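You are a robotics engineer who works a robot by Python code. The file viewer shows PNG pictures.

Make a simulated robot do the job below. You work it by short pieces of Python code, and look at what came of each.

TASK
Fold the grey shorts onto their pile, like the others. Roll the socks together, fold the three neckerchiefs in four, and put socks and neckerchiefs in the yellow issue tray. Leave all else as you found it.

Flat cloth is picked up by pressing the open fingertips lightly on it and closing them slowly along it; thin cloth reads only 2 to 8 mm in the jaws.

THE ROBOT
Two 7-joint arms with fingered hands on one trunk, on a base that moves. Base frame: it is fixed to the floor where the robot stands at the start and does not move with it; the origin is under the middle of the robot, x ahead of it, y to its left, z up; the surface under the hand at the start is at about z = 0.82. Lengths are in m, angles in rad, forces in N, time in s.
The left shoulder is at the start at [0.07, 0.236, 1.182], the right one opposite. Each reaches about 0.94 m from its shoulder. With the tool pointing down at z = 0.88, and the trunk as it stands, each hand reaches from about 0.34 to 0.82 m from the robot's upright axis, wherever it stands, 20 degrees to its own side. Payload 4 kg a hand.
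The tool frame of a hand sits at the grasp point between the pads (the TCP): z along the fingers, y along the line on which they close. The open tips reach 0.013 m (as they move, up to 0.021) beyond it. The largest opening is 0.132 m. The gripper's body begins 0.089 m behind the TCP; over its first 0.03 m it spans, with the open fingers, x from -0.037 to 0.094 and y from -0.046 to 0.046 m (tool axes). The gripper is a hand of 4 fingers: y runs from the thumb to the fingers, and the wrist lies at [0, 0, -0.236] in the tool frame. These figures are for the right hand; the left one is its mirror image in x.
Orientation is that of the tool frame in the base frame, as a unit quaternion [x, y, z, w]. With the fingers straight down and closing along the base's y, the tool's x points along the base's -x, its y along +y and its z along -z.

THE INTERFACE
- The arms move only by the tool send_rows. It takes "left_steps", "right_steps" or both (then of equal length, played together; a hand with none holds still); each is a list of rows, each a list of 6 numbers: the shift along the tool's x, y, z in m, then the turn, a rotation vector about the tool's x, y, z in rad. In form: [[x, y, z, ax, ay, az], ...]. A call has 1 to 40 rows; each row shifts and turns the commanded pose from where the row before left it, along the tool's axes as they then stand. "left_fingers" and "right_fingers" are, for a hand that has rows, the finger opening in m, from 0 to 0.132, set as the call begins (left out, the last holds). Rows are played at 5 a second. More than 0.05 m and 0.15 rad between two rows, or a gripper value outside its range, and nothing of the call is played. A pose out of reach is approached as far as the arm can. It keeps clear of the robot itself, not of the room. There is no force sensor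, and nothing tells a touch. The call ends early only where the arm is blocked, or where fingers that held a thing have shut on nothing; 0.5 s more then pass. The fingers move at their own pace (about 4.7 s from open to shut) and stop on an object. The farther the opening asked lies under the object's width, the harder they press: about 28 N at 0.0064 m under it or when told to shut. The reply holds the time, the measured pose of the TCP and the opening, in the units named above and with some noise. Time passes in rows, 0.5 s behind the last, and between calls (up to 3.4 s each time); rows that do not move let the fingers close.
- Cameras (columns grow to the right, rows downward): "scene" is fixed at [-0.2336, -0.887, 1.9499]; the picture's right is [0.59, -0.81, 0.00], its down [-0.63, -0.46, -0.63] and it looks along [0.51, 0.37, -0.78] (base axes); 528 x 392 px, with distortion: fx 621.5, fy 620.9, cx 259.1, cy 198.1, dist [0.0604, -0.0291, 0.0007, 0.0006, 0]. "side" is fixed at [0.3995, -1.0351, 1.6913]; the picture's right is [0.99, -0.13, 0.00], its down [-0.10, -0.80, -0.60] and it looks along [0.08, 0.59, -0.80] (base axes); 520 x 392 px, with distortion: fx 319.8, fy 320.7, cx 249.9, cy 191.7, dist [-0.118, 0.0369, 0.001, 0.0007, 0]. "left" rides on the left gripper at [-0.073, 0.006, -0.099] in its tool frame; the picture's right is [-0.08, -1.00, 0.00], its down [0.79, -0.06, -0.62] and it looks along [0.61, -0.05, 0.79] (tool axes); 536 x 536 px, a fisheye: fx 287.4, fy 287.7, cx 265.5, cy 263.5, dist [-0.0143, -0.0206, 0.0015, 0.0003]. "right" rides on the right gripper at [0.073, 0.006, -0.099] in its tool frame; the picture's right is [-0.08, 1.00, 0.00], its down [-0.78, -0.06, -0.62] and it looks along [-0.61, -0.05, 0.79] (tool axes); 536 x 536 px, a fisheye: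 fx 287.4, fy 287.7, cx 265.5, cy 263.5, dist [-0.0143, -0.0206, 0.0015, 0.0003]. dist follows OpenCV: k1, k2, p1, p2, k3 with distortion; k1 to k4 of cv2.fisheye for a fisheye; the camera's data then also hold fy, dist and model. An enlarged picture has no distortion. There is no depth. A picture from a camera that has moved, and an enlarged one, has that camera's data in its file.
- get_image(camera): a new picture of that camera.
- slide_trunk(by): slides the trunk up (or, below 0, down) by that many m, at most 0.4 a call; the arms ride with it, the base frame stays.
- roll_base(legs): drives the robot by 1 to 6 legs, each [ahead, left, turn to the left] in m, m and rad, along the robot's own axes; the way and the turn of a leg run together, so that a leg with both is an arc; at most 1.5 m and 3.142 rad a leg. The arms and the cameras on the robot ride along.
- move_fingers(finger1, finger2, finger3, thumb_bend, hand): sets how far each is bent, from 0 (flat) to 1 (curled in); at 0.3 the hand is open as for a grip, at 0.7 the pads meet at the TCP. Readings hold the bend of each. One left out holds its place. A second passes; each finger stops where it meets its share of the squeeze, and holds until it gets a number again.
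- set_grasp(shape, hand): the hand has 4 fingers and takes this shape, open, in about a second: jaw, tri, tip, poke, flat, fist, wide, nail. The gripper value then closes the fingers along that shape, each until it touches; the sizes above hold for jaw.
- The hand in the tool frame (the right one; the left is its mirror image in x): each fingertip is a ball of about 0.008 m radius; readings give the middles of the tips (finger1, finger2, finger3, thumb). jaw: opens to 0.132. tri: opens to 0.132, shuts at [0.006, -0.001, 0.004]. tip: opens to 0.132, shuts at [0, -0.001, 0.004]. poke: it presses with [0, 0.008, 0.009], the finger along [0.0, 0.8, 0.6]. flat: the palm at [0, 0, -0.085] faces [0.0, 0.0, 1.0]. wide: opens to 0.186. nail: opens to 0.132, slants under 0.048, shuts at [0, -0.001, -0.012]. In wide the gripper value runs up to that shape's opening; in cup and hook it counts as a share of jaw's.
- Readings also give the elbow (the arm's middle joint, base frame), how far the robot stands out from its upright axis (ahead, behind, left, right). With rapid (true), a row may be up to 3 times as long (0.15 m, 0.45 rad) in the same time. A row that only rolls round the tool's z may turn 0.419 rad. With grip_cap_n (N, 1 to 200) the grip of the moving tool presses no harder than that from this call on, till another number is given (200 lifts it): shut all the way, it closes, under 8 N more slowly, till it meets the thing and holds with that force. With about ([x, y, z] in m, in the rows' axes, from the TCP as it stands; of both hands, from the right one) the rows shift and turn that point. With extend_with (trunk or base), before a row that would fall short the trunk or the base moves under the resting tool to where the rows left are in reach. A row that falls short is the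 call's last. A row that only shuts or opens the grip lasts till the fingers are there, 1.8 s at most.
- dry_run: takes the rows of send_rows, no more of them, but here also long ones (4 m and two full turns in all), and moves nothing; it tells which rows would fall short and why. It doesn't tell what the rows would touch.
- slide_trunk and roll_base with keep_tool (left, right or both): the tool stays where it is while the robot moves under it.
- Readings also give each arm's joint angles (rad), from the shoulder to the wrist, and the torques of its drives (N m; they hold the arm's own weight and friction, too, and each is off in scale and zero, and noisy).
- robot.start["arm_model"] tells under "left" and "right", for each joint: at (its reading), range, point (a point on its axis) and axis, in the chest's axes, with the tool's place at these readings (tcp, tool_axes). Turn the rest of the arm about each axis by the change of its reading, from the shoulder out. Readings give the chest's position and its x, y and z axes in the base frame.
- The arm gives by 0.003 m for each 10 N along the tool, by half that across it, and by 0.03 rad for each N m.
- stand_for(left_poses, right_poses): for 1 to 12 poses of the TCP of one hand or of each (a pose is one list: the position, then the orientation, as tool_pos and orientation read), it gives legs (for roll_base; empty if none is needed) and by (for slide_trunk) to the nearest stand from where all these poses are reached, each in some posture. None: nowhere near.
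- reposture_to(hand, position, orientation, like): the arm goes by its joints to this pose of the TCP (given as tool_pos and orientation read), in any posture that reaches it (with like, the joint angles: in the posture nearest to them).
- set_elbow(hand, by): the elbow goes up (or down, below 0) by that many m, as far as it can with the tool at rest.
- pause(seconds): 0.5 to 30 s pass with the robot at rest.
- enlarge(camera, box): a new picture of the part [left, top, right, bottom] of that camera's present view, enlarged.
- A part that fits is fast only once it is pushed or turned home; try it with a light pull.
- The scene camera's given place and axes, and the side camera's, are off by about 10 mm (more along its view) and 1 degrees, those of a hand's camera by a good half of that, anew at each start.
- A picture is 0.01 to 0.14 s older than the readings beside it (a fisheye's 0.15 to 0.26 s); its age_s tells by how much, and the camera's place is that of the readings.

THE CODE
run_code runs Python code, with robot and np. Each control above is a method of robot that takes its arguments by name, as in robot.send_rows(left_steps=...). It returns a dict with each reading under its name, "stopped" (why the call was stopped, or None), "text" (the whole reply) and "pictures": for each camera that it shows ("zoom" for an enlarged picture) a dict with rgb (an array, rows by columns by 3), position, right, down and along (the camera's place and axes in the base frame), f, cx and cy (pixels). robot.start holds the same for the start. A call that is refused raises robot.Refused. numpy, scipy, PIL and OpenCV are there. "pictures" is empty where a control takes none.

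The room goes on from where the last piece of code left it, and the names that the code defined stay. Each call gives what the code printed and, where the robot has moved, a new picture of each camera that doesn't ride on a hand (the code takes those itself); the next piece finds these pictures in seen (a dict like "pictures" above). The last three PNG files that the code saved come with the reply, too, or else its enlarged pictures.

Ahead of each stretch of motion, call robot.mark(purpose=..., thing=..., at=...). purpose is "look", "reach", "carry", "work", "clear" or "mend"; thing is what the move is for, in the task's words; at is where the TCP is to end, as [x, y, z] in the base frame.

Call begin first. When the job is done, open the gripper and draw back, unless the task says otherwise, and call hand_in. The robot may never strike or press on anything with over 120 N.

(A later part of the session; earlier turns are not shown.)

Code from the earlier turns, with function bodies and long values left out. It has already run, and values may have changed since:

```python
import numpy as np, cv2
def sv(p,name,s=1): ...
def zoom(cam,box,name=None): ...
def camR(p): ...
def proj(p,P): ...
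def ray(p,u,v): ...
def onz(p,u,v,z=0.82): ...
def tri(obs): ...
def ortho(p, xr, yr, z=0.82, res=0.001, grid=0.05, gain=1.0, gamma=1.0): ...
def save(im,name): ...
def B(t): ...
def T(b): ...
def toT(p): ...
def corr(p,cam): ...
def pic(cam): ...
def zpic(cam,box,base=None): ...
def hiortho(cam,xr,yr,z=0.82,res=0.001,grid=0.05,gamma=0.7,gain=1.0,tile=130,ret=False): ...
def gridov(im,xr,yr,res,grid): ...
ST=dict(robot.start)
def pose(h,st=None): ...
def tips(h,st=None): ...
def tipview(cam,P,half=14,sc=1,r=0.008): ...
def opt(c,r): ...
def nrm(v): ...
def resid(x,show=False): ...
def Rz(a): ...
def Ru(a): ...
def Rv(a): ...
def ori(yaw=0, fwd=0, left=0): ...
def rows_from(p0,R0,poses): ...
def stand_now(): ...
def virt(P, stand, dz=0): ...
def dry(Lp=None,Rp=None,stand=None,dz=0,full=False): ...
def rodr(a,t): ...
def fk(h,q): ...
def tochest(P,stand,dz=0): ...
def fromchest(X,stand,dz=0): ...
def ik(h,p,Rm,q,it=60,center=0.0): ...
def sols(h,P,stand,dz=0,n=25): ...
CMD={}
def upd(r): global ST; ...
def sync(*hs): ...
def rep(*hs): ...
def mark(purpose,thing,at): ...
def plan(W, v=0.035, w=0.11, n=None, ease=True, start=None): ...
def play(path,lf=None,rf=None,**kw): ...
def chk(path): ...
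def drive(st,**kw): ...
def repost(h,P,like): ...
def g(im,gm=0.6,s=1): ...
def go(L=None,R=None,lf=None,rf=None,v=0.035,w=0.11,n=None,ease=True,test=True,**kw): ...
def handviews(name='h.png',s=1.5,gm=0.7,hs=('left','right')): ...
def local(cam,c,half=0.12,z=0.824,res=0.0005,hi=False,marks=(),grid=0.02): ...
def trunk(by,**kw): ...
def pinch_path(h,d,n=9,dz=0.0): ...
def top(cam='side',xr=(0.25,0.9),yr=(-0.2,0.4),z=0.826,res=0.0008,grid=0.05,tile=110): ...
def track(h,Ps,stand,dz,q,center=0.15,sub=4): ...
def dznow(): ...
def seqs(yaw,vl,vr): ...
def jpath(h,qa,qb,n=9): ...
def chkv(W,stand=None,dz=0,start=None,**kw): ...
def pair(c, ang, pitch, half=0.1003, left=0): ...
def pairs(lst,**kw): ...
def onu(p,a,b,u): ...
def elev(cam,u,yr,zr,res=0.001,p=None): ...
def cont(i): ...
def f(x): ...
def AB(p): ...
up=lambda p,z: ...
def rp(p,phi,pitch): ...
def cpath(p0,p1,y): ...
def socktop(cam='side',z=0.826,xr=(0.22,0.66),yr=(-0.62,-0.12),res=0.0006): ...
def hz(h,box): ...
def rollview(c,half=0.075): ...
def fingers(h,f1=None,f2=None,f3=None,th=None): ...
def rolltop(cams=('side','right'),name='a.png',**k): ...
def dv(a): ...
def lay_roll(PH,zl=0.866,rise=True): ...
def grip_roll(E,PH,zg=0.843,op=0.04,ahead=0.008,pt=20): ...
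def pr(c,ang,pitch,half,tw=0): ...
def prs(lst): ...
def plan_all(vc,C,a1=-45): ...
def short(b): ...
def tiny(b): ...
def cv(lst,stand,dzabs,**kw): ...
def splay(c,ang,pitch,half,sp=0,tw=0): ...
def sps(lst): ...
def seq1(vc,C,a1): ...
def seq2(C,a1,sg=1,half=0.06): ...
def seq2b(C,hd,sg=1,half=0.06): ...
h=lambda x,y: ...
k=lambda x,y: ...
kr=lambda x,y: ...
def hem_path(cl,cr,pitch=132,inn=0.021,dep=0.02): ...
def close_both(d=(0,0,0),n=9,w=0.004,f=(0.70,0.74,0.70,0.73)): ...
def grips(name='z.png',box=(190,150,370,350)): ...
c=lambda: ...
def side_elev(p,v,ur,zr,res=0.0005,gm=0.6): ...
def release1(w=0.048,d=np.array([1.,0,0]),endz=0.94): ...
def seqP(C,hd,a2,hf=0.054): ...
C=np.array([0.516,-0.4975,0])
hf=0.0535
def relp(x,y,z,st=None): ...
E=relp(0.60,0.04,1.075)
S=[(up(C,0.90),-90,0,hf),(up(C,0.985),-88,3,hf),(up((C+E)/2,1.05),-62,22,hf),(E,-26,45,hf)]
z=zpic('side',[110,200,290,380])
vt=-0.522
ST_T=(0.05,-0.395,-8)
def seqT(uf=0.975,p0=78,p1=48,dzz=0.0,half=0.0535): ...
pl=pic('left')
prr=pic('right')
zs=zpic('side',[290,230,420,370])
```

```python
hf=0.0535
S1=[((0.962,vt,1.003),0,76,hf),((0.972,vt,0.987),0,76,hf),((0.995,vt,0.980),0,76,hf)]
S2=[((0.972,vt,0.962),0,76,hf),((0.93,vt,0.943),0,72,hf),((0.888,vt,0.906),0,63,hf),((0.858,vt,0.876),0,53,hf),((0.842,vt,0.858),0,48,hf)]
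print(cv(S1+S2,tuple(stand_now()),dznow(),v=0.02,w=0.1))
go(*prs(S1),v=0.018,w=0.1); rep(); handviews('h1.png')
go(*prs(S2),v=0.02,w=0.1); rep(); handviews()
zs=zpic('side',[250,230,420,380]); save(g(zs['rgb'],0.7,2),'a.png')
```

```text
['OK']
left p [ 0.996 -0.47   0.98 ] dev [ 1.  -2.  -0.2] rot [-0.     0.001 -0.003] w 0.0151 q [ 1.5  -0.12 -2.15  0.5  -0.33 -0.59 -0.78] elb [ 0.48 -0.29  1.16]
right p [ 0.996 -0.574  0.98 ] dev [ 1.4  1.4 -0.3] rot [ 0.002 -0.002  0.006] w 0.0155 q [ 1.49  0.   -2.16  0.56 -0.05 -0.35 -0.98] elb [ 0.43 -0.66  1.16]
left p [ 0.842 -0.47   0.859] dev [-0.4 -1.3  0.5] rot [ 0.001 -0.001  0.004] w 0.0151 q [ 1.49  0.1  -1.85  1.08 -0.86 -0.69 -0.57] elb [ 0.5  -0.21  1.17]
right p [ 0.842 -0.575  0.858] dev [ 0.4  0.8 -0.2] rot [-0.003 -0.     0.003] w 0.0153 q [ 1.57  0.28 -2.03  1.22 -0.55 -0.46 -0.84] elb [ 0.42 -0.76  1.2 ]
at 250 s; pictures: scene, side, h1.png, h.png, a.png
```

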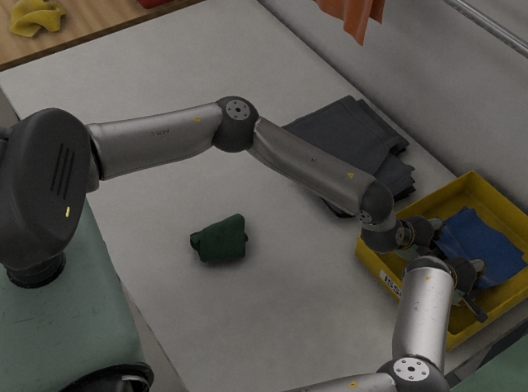

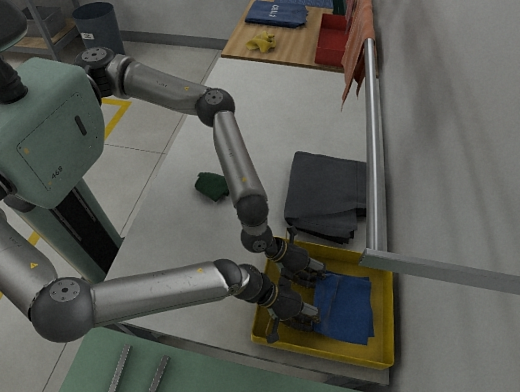

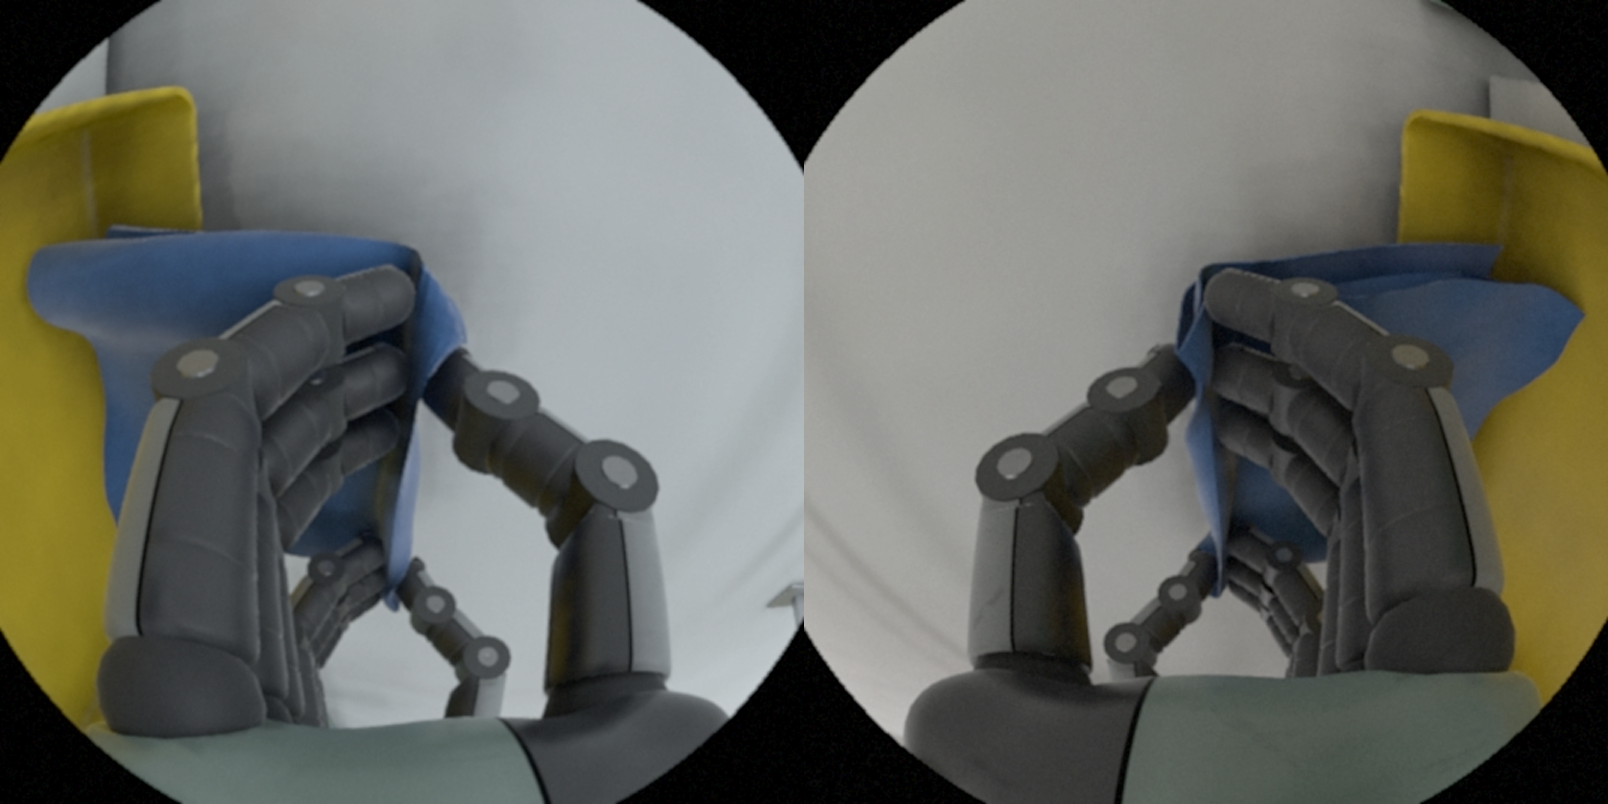

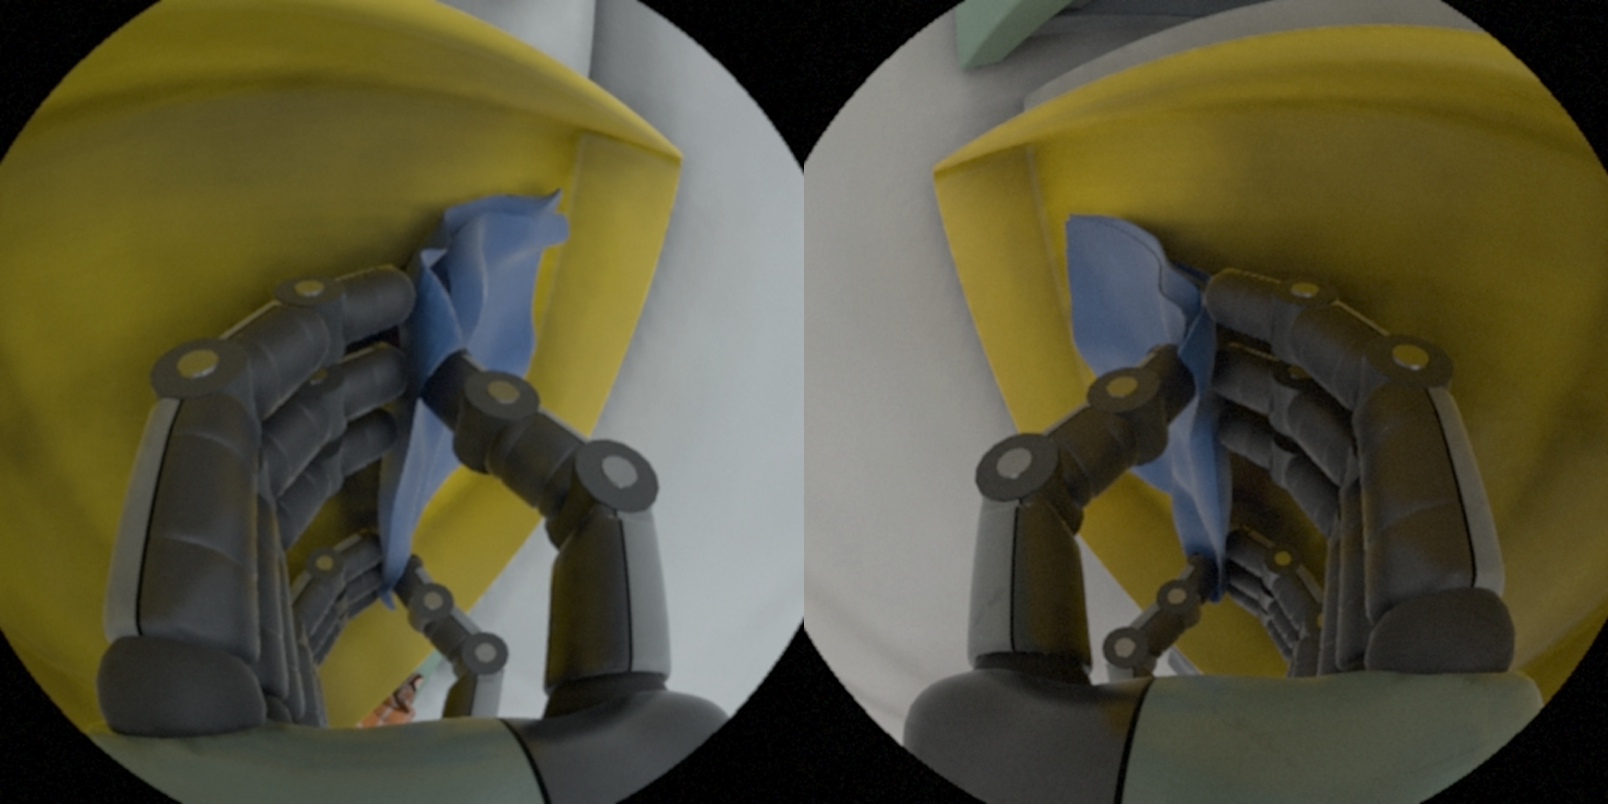

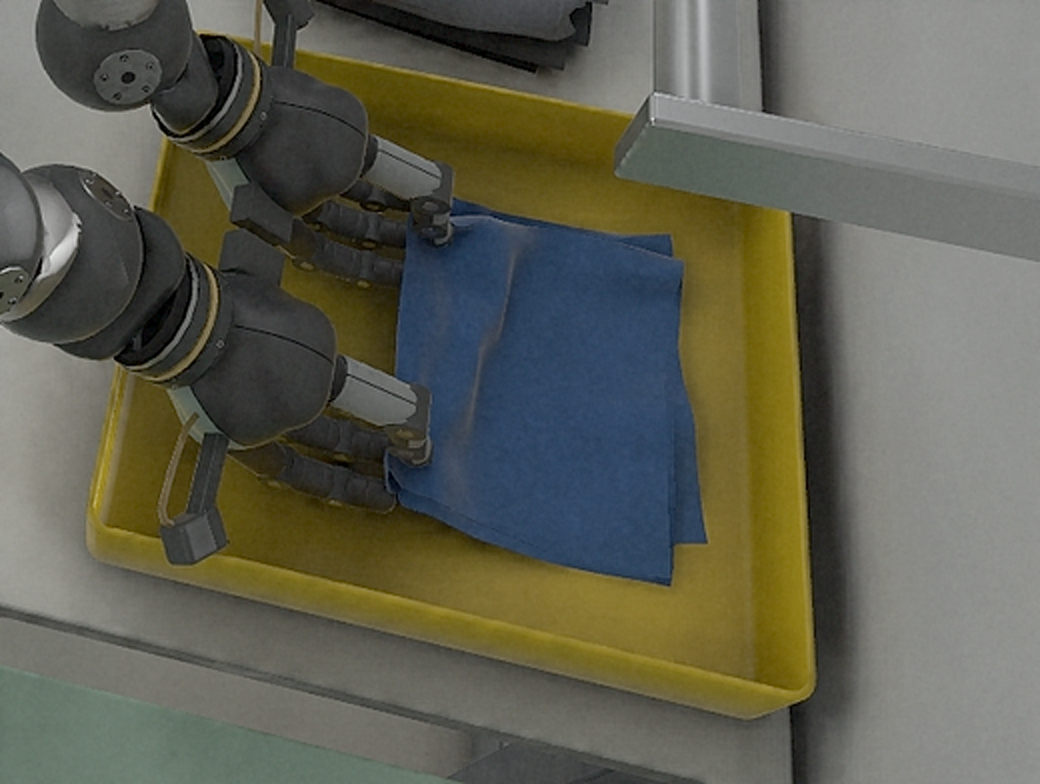

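```python
def release2(w=0.036,d=np.array([1.,0,0])):
    path={}
    off=[(0,0.001),(0.002,0.003),(0.005,0.005),(0.010,0.007),(0.016,0.009),(0.022,0.012),(0.028,0.018),(0.033,0.029),(0.038,0.045),(0.043,0.066),(0.05,0.09),(0.058,0.11)]
    for hh in('left','right'):
        p,Rm=CMD[hh]; path[hh]=[(p-a*d+[0,0,b],Rm) for a,b in off]
    b=chk(path); assert b==['every row is in reach'],b
    return play(path,w,w)
mark('clear','blue neckerchief',(0.784,vt,0.968))
release2(); rep(); handviews()
zs=zpic('side',[250,230,420,380]); save(g(zs['rgb'],0.7,2),'a.png')
save(hiortho('side',(0.68,1.06),(-0.69,-0.36),0.83,0.0005,ret=True),'o.png')
```

```text
left p [ 0.783 -0.467  0.969] dev [-0.6  2.   1.4] rot [ 0.002 -0.001  0.003] w 0.0338 q [ 1.64  0.19 -1.68  1.41 -1.28 -0.74 -0.28] elb [ 0.5  -0.19  1.23]
right p [ 0.783 -0.574  0.968] dev [-1.1  1.5  0.3] rot [-0.006 -0.001  0.001] w 0.0349 q [ 1.79  0.43 -1.94  1.6  -0.83 -0.52 -0.64] elb [ 0.39 -0.8   1.27]
at 255 s; pictures: scene, side, h.png, a.png, o.png
```

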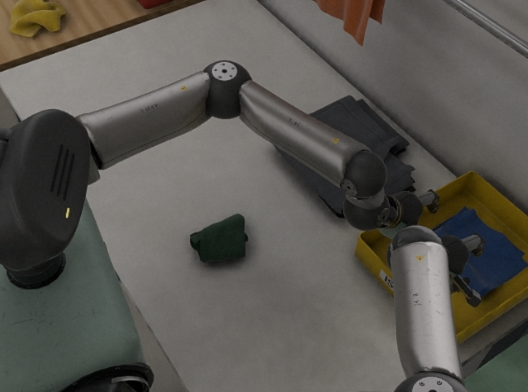

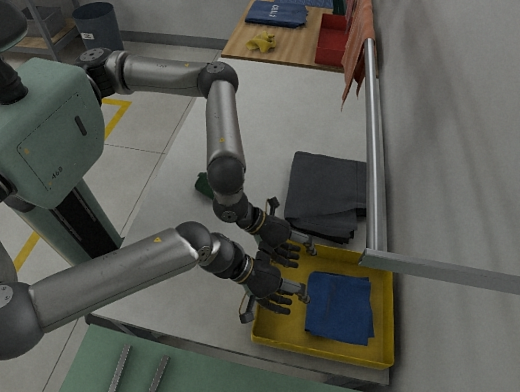

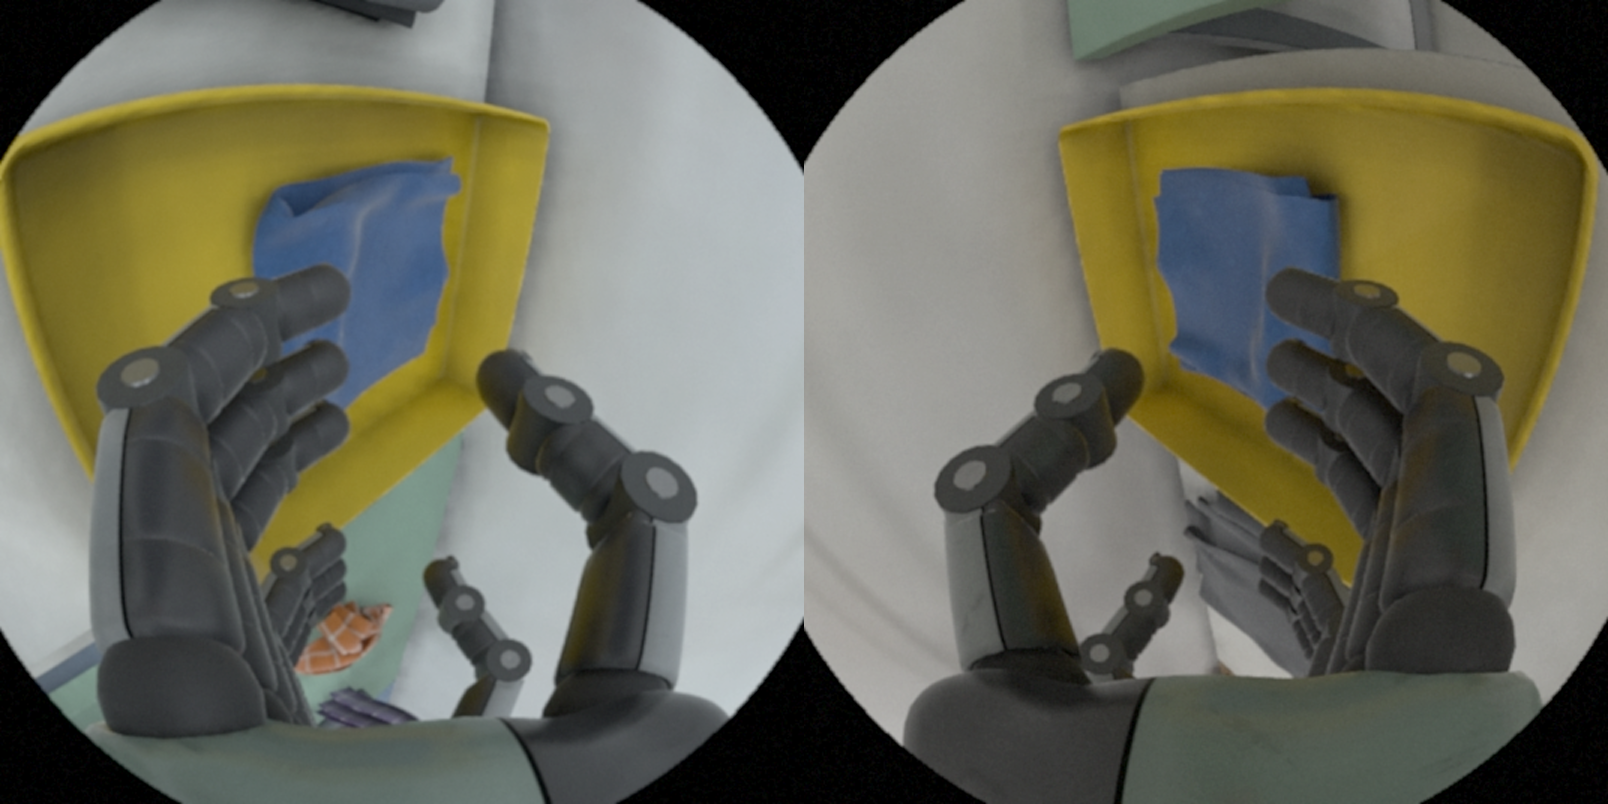

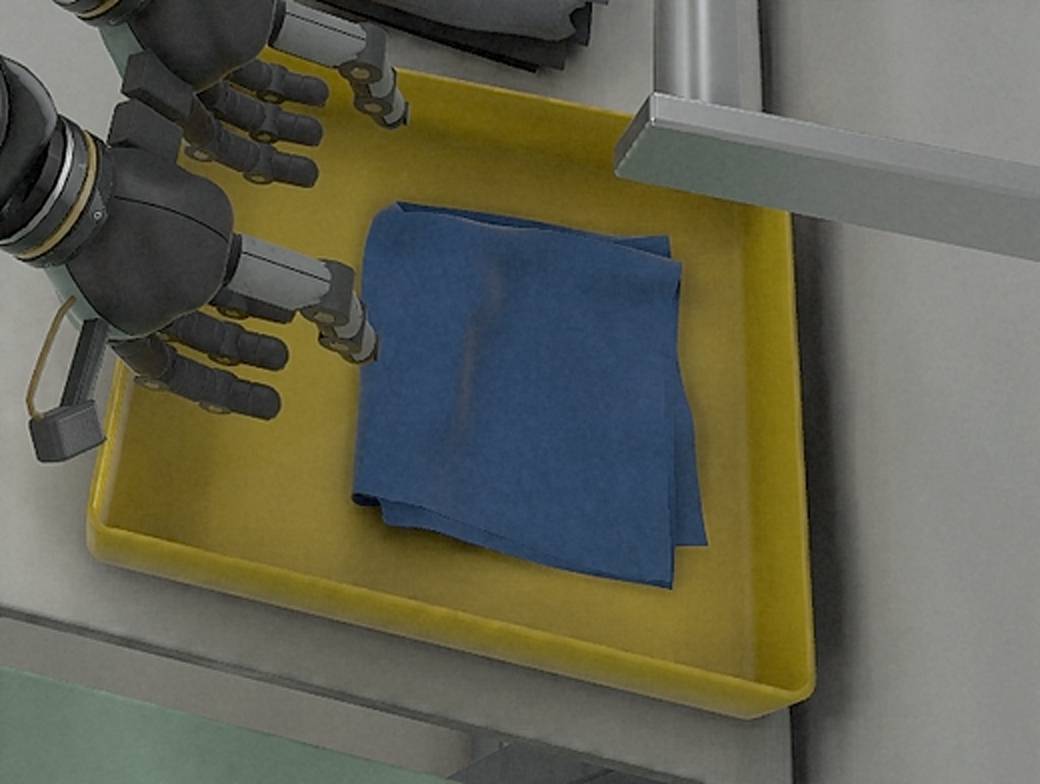

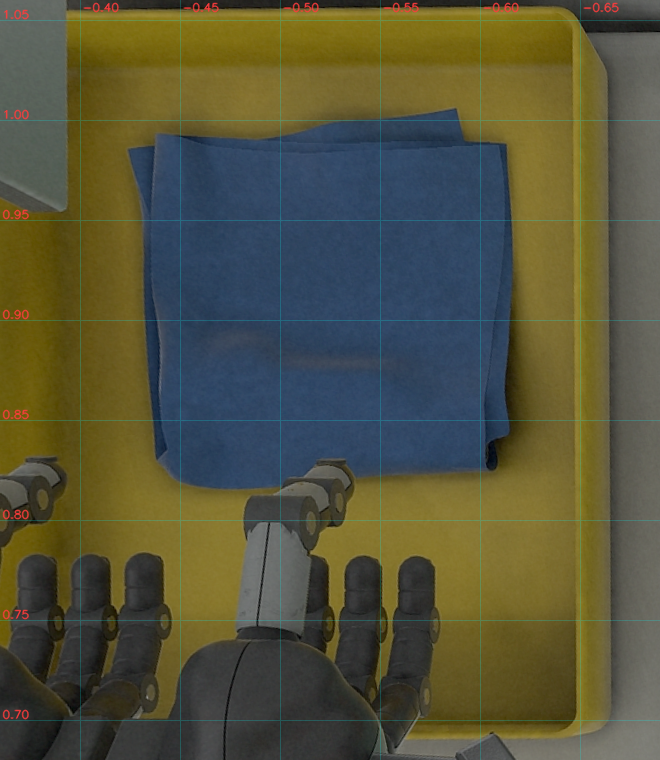

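```python
mark('reach','orange neckerchief',(0.62,-0.02,1.07))
hd=stand_now()[2]
S=[(relp(0.68,-0.045,1.07),hd,80,0.136)]
print(cv(S,tuple(stand_now()),dznow()))
go(*prs(S),0.06,0.06,v=0.035,w=0.12); rep()
drive((-0.06,0.03,0)); rep()
pl=pic('left'); prr=pic('right'); save(np.hstack([g(pl['rgb'],0.7,1.5),g(prr['rgb'],0.7,1.5)]),'h.png')
```

```text
['OK']
left p [ 0.736 -0.399  1.071] dev [-0.8  1.6  1.3] rot [-0.001 -0.002  0.003] w 0.0589 q [ 1.78  0.5  -1.89  2.04 -1.09 -1.32 -0.2 ] elb [ 0.48 -0.08  1.26]
right p [ 0.698 -0.669  1.07 ] dev [-1.2  0.9  0.3] rot [0.    0.004 0.001] w 0.0585 q [ 2.06  0.73 -2.38  2.17 -0.14 -1.22 -0.87] elb [ 0.31 -0.89  1.32]
stand [-0.064  0.026  0.376]
left p [0.615 0.124 1.071] dev [0. 0. 0.] rot [0. 0. 0.] w 0.0589 q [ 1.79  0.5  -1.9   2.04 -1.08 -1.32 -0.21] elb [0.32 0.41 1.27]
right p [ 0.616 -0.149  1.07 ] dev [0. 0. 0.] rot [0. 0. 0.] w 0.0585 q [ 2.07  0.72 -2.4   2.17 -0.12 -1.23 -0.88] elb [ 0.26 -0.42  1.32]
at 259 s; pictures: scene, side, h.png
```

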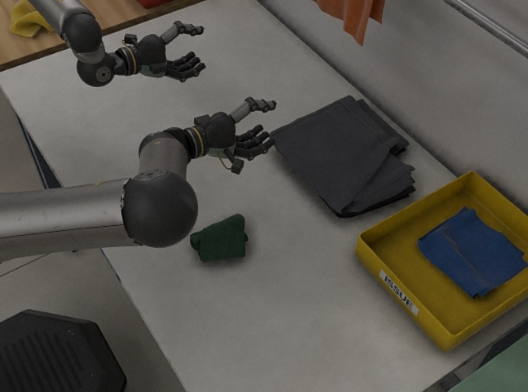

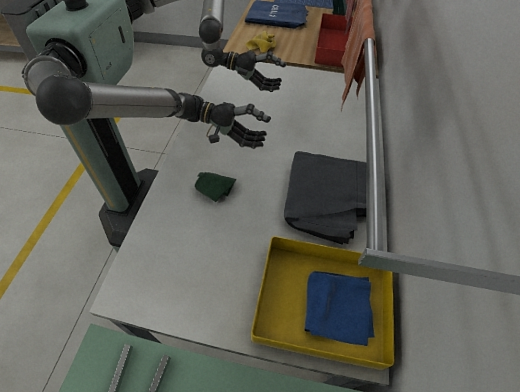

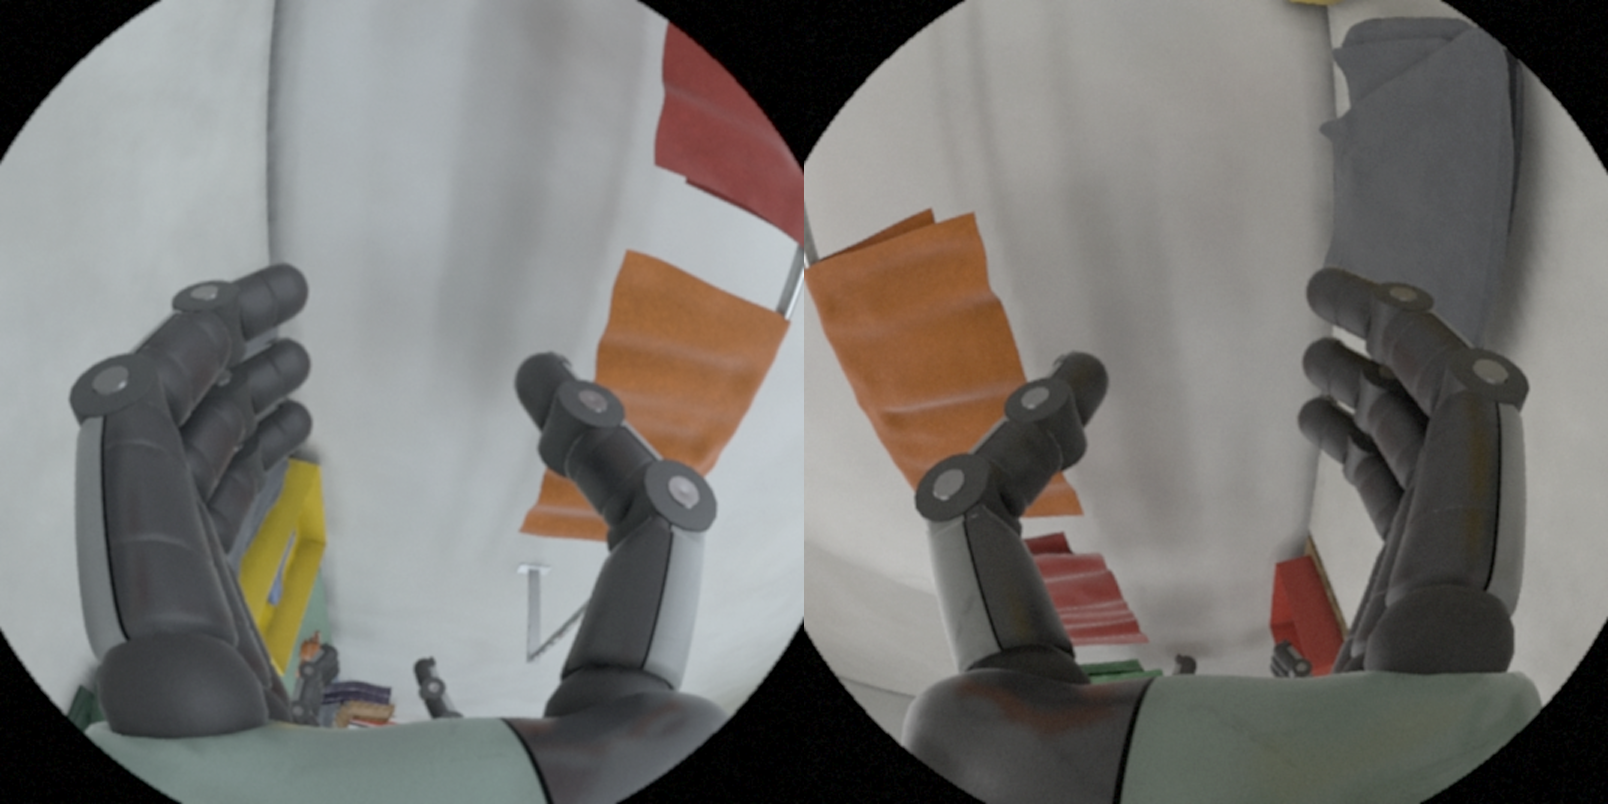

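```python
FL,e1=tri([(pl,*k(627,250)),(prr,*kr(1083,514))]); FR,e2=tri([(pl,*k(520,531)),(prr,*kr(974,212))])
print(FL,e1,FR,e2)
print('back R',onu(prr,*kr(932,208),0.833))
print('red FR',tri([(pl,*k(655,164)),(prr,*kr(1100,553))]))
cl=FL+[0.006,0,0.001]; cr=FR+[0.005,0,0.0]
L,R=hem_path(cl,cr,dep=0.022)
vm=(FL[1]+FR[1])/2; vc=0.068
def pull(vm,vc,h0,h1=0.146): return [((0.72,vm,1.26),0,95,h0+0.002),((0.59,(vm+vc)/2,1.26),0,58,(h0+h1)/2),((0.515,vc,1.225),0,42,h1)]
def layA(vc,u0=0.48,Hh=0.15): return [((u0,vc,1.175),0,38,Hh),((u0+0.015,vc,1.145),0,38,Hh),((u0+0.07,vc,1.105),0,38,Hh),((u0+0.195,vc,0.982),0,38,Hh)]
def layB(vc,ue,ut,Hh=0.152):
    f=lambda a:ue+0.03+(ut-ue-0.03)*a
    return [((f(0.757),vc,0.968),0,38,Hh-0.001),((f(0.486),vc,0.943),0,38,Hh),((f(0.216),vc,0.902),0,39,Hh),((f(0.065),vc,0.868),0,40,Hh),((f(0),vc,0.852),0,40,Hh)]
full=prs(pull(vm,vc,0.137)+layA(vc)+layB(vc,0.462,0.675))
print(tiny(chkv({'left':L+full[0],'right':R+full[1]})))
```

```text
[0.795 0.132 1.192] [4.3181127185134093e-05, 4.3181127185050305e-05] [ 0.799 -0.182  1.194] [0.0015125867359928945, 0.001512586735992815]
back R [ 0.833 -0.191  1.24 ]
red FR (array([0.785, 0.196, 1.191]), [0.0011149947812498172, 0.0011149947812492819])
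[('left', '12, 13, 14, 15', 'joint 6 at its end', '0.067 m and 0.192 rad')]
at 259 s; pictures: scene, side
```

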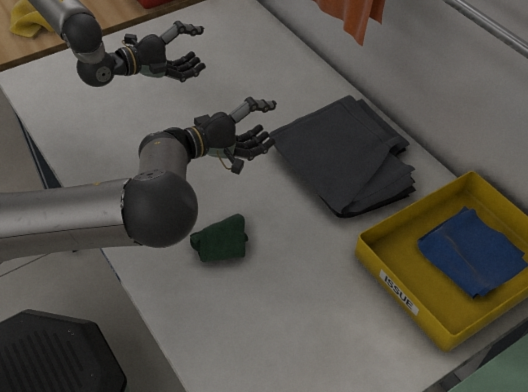

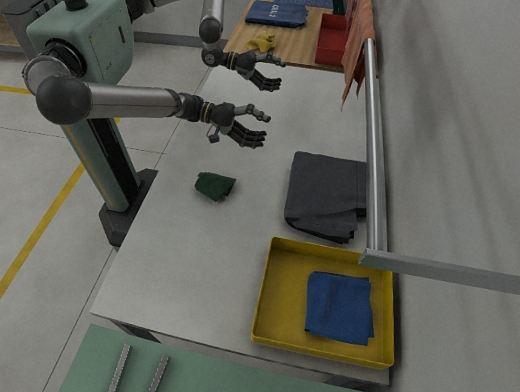

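```python
cl=FL+[0.009,0,0.001]; cr=FR+[0.009,-0.002,0.001]
L,R=hem_path(cl,cr,dep=0.022)
for name,pp in dict(a=[((0.73,vm,1.25),0,85,0.138),((0.61,(vm+vc)/2,1.25),0,50,0.142),((0.515,vc,1.225),0,36,0.146)],
                 b=[((0.74,vm,1.25),0,80,0.138),((0.62,vm+0.02,1.25),0,45,0.142),((0.515,vc,1.225),0,34,0.146)],
                 c=[((0.73,vm+0.03,1.25),0,85,0.138),((0.61,vc,1.25),0,50,0.142),((0.52,vc,1.225),0,36,0.146)]).items():
    full=prs(pp+layA(vc,0.49)+layB(vc,0.472,0.685))
    print(name,tiny(chkv({'left':L+full[0],'right':R+full[1]})))
```

```text
a [('left', '12, 13, 14, 15, 16', 'joint 6 at its end', '0.018 m and 0.07 rad')]
b [('left', '12, 13, 14, 15, 16, 17', 'joint 6 at its end', '0.012 m and 0.052 rad')]
c [('left', '12, 13, 14, 15, 16', 'joint 6 at its end', '0.032 m and 0.122 rad')]
at 259 s; pictures: scene, side
```

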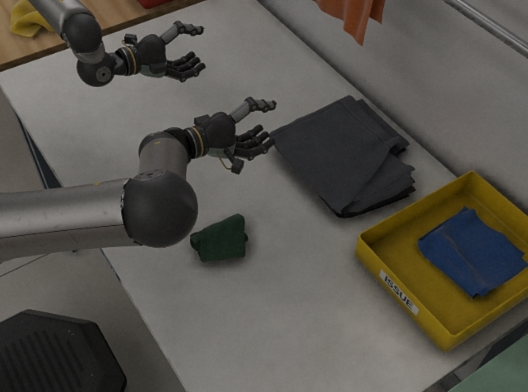

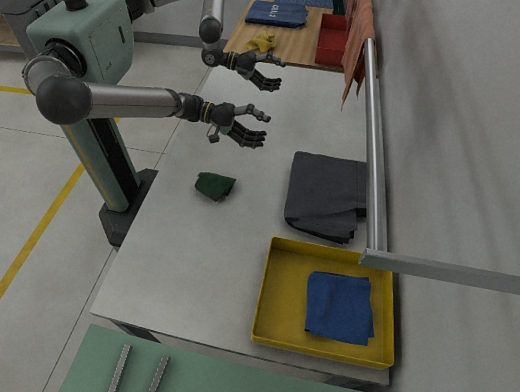

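```python
ppa=[((0.73,vm,1.25),0,85,0.138),((0.61,(vm+vc)/2,1.25),0,50,0.142),((0.515,vc,1.225),0,36,0.146)]
for pitch in (132,126,122):
  for stv in (None,(-0.085,0.0,0),(-0.064,-0.025,0),(-0.04,0.026,0)):
    L,R=hem_path(cl,cr,pitch=pitch,dep=0.022); full=prs(ppa)
    print(pitch,stv,tiny(chkv({'left':L+full[0],'right':R+full[1]},stand=stv,v=0.033,w=0.11)))
q=np.array(ST['left_joints']) if 'left_joints' in ST else None
print([k_ for k_ in ST])
```

```text
132 None [('left', '24, 25, 26, 27, 28', 'joint 6 at its end', '0.015 m and 0.052 rad')]
132 (-0.085, 0.0, 0) ['OK']
132 (-0.064, -0.025, 0) ['OK']
132 (-0.04, 0.026, 0) [('left', '24, 25, 26, 27, 28', 'joint 6 at its end', '0.025 m and 0.087 rad')]
126 None [('left', '22, 23, 24, 25, 26', 'joint 6 at its end', '0.014 m and 0.052 rad')]
126 (-0.085, 0.0, 0) ['OK']
126 (-0.064, -0.025, 0) ['OK']
126 (-0.04, 0.026, 0) [('left', '22, 23, 24, 25, 26', 'joint 6 at its end', '0.024 m and 0.087 rad')]
122 None [('left', '22, 23, 24, 25, 26', 'joint 6 at its end', '0.014 m and 0.052 rad')]
122 (-0.085, 0.0, 0) ['OK']
122 (-0.064, -0.025, 0) ['OK']
122 (-0.04, 0.026, 0) [('left', '22, 23, 24, 25, 26', 'joint 6 at its end', '0.026 m and 0.087 rad')]
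['stopped', 'text', 'time_s', 'left_tool_pos', 'left_orientation', 'left_grip_width', 'left_shape', 'left_bend', 'left_fingertips', 'left_joint angles', 'left_joint torques', 'left_elbow', 'right_tool_pos', 'right_orientation', 'right_grip_width', 'right_shape', 'right_bend', 'right_fingertips', 'right_joint angles', 'right_joint torques', 'right_elbow', 'trunk travel left (down, up)', 'robot x, y, heading', 'stands out', 'chest position', 'chest axes', 'pictures', 'arm_model', "left joints allow a turn about the tool's z of", "right joints allow a turn about the tool's z of", 'right hand out of reach, approached as far as the arm can']
at 259 s; pictures: scene, side
```

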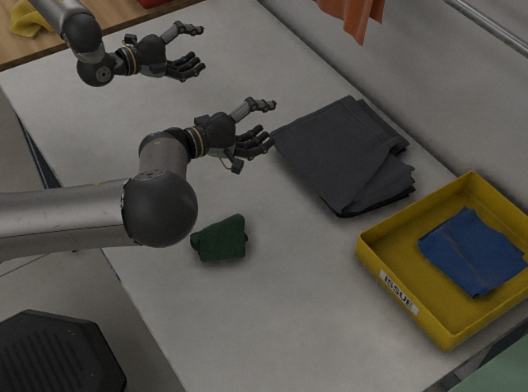

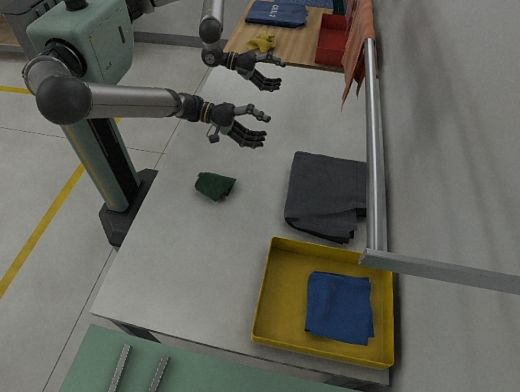

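```python
L0,R0=hem_path(cl,cr,pitch=130,dep=0.022)
def tryp(L,R,pp,tail=[]):
    full=prs(pp+tail); return tiny(chkv({'left':L+full[0],'right':R+full[1]},v=0.033,w=0.11))
P={'hi':[((0.76,vm,1.29),0,95,0.138),((0.64,(vm+vc)/2,1.30),0,55,0.142),((0.52,vc,1.23),0,38,0.146)],
   'rotfirst':[((0.775,vm,1.25),0,85,0.138),((0.68,vm+0.02,1.25),0,58,0.142),((0.52,vc,1.225),0,38,0.146)],
   'backfirst':[((0.66,vm,1.24),0,105,0.138),((0.58,(vm+vc)/2,1.25),0,70,0.142),((0.52,vc,1.225),0,38,0.146)],
   'low':[((0.70,vm,1.18),0,90,0.138),((0.62,(vm+vc)/2,1.19),0,55,0.142),((0.52,vc,1.225),0,38,0.146)],
   'yaw+':[((0.73,vm,1.25),10,85,0.138),((0.61,(vm+vc)/2,1.25),12,50,0.142),((0.52,vc,1.225),0,38,0.146)],
   'yaw-':[((0.73,vm,1.25),-10,85,0.138),((0.61,(vm+vc)/2,1.25),-12,50,0.142),((0.52,vc,1.225),0,38,0.146)]}
for n_,pp in P.items(): print(n_,tryp(L0,R0,pp))
for off in ([-0.10,0.04,-0.095],[-0.12,0.0,-0.06],[-0.07,0.03,-0.12],[-0.13,0.05,-0.07]):
    for p_ in (95,120):
        L=[(L0[2][0]+off,ori(90,p_))]+L0[1:]
        print(off,p_,tryp(L,R0,ppa))
```

```text
hi [('left', '24, 25, 26, 27, 28', 'joint 6 at its end', '0.025 m and 0.052 rad')]
rotfirst [('left', '24, 25, 26, 27, 28', 'joint 6 at its end', '0.006 m and 0.017 rad')]
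backfirst [('left', '22, 23, 24, 25, 26', 'joint 6 at its end', '0.006 m and 0.035 rad')]
low [('left', '24, 25, 26, 27', 'joint 6 at its end', '0.013 m and 0.035 rad')]
yaw+ [('left', '23, 24, 25, 26, 27, 28', 'joint 6 at its end', '0.024 m and 0.105 rad')]
yaw- [('right', '22, 23, 24, 25, 26, 27, 28', 'joint 6 at its end', '0.005 m and 0.017 rad')]
[-0.1, 0.04, -0.095] 95 [('left', '25, 26, 27, 28, 29', 'joint 6 at its end', '0.014 m and 0.052 rad')]
[-0.1, 0.04, -0.095] 120 [('left', '25, 26, 27, 28, 29', 'joint 6 at its end', '0.013 m and 0.052 rad')]
[-0.12, 0.0, -0.06] 95 [('left', '25, 26, 27, 28, 29', 'joint 6 at its end', '0.014 m and 0.052 rad')]
[-0.12, 0.0, -0.06] 120 [('left', '9, 10, 11, 12', 'joint 3 at its end', '0.011 m and 0.017 rad')]
[-0.07, 0.03, -0.12] 95 [('left', '25, 26, 27, 28, 29', 'joint 6 at its end', '0.014 m and 0.052 rad')]
[-0.07, 0.03, -0.12] 120 [('left', '25, 26, 27, 28, 29', 'joint 6 at its end', '0.014 m and 0.052 rad')]
[-0.13, 0.05, -0.07] 95 [('left', '25, 26, 27, 28, 29', 'joint 6 at its end', '0.014 m and 0.052 rad')]
[-0.13, 0.05, -0.07] 120 [('left', '26, 27, 28, 29, 30', 'joint 6 at its end', '0.015 m and 0.052 rad')]
at 259 s; pictures: scene, side
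```

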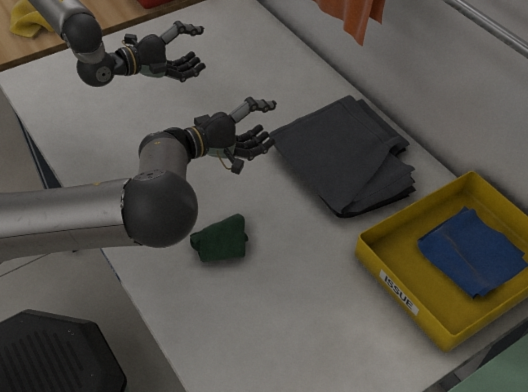

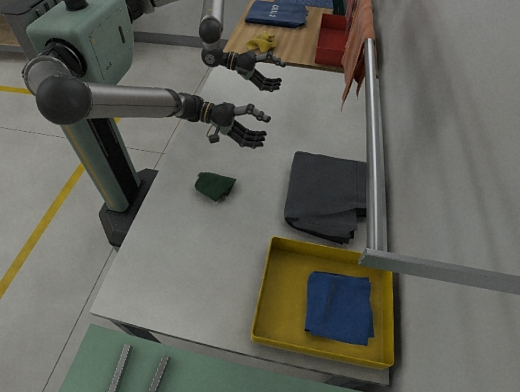

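```python
def toe(LR,angs):
    L,R=LR
    return [(p,Rz(-a)@Rm) for (p,Rm),a in zip(L,angs)],[(p,Rz(a)@Rm) for (p,Rm),a in zip(R,angs)]
for t in (6,10,14):
    pp=toe(prs([((0.73,vm,1.25),-3,88,0.138),((0.61,(vm+vc)/2,1.25),-3,54,0.143),((0.52,vc,1.225),0,38,0.148)]),(t*0.7,t,t*0.6))
    rest=prs(layA(vc,0.49)+layB(vc,0.472,0.685))
    print(t,tiny(chkv({'left':L0+pp[0],'right':R0+pp[1]},v=0.033,w=0.11)),tiny(chkv({'left':L0+pp[0]+rest[0],'right':R0+pp[1]+rest[1]})))
```

```text
6 ['OK'] ['OK']
10 ['OK'] ['OK']
14 ['OK'] ['OK']
at 259 s; pictures: scene, side
```

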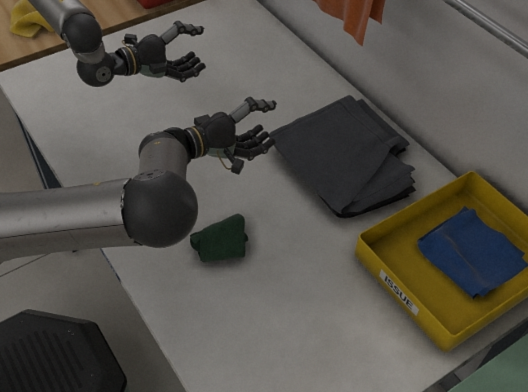

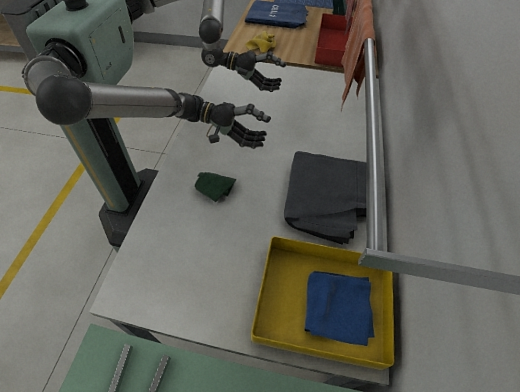

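```python
mark('reach','orange neckerchief',L0[-1][0])
go(L0,R0,v=0.035,w=0.11); rep()
pl=pic('left'); prr=pic('right'); save(np.hstack([g(pl['rgb'],0.7,1.5),g(prr['rgb'],0.7,1.5)]),'h.png')
```

```text
left p [0.804 0.112 1.215] dev [-0.3  0.7  0.2] rot [-0.005  0.004 -0.003] w 0.0589 q [ 1.34  0.1  -1.88  0.69  1.16 -0.55 -1.93] elb [0.34 0.27 1.12]
right p [ 0.809 -0.161  1.217] dev [ 0.4  1.3 -0.2] rot [-0.002 -0.001 -0.001] w 0.0587 q [ 1.4   0.34 -2.    0.83  1.19 -0.56 -1.82] elb [ 0.34 -0.29  1.14]
at 265 s; pictures: scene, side, h.png
```

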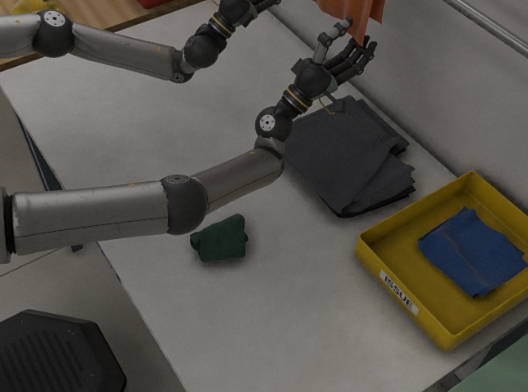

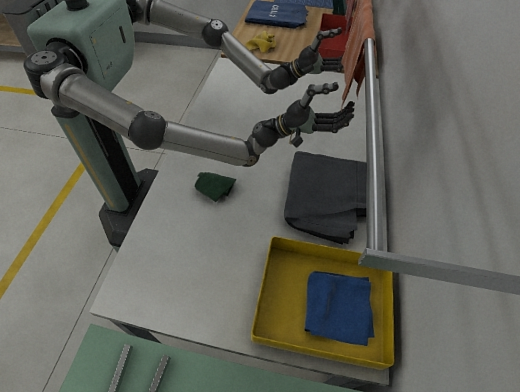

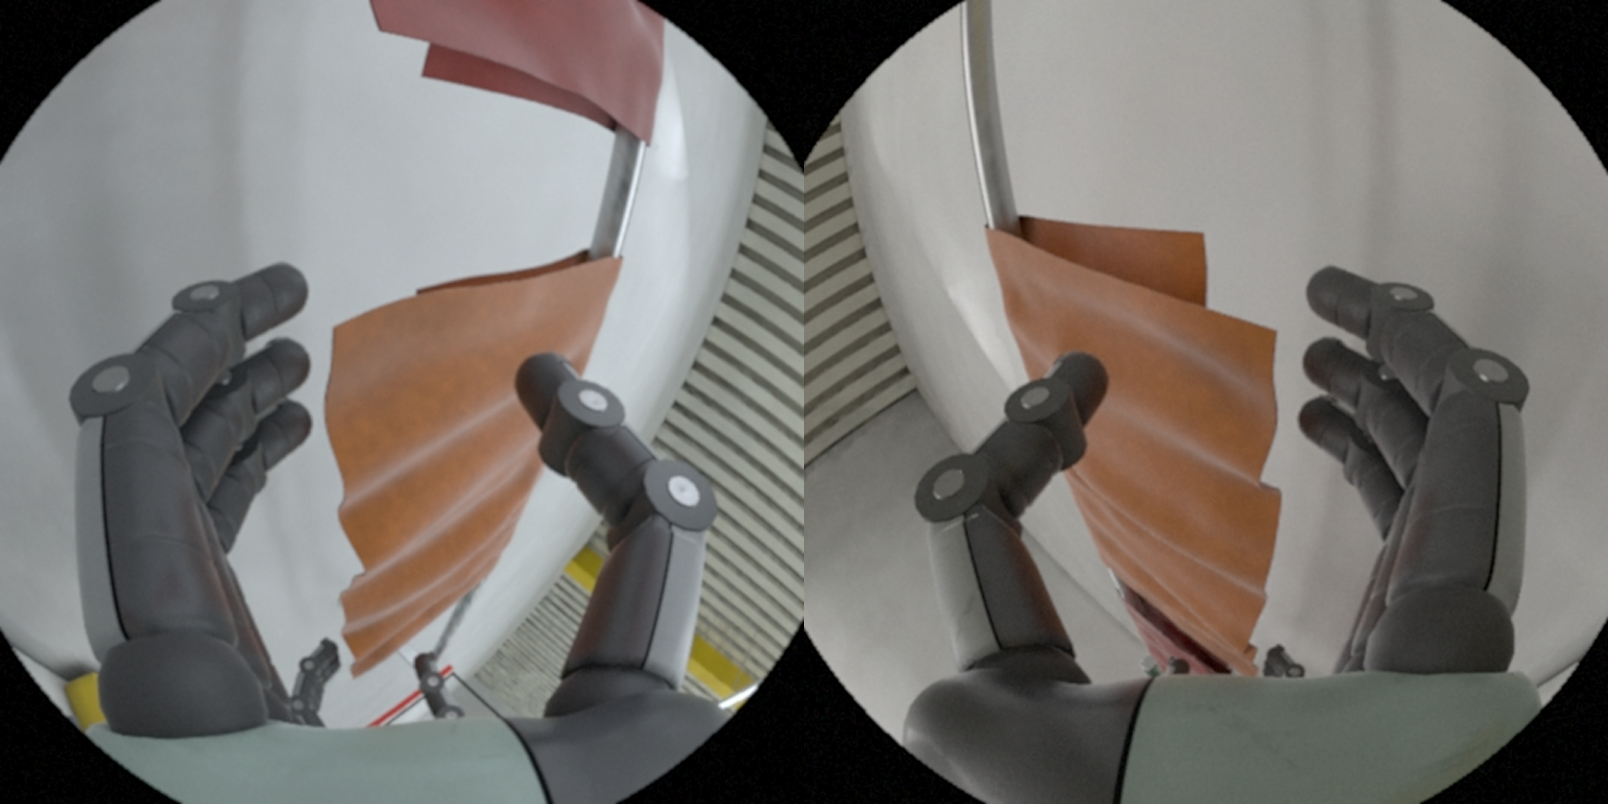

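```python
FL2,e1=tri([(pl,*k(333,328)),(prr,*kr(1255,676))]); FR2,e2=tri([(pl,*k(354,677)),(prr,*kr(1276,331))])
for hh,X in (('left',FL2),('right',FR2)):
    p,Rm=pose(hh); print(hh,X,'tool coords',Rm.T@(X-p))
mark('work','orange neckerchief',CMD['left'][0]+[0.003,0,0.004])
play({'left':pinch_path('left',(0.003,0,0.004),8,0.0),'right':pinch_path('right',(0.001,0,0.004),8)},0.004,0.004)
for hh in('left','right'): fingers(hh,0.70,0.74,0.70,0.73)
rep(); grips()
z=zpic('side',[310,20,390,130]); save(g(z['rgb'],0.7,1.8),'a.png')
```

```text
left [0.811 0.132 1.195] tool coords [-0.021  0.02  -0.007]
right [ 0.809 -0.18   1.197] tool coords [ 0.019  0.016 -0.012]
left p [0.807 0.111 1.22 ] dev [-0.6  0.2  0.8] rot [-0.004  0.003 -0.002] w 0.0137 q [ 1.34  0.09 -1.88  0.68  1.15 -0.55 -1.92] elb [0.34 0.27 1.12]
right p [ 0.81  -0.161  1.221] dev [ 0.8  1.8 -0.7] rot [-0.002 -0.001 -0.001] w 0.0137 q [ 1.41  0.34 -2.    0.83  1.18 -0.56 -1.81] elb [ 0.34 -0.29  1.14]
at 274 s; pictures: scene, side, z.png, a.png
```

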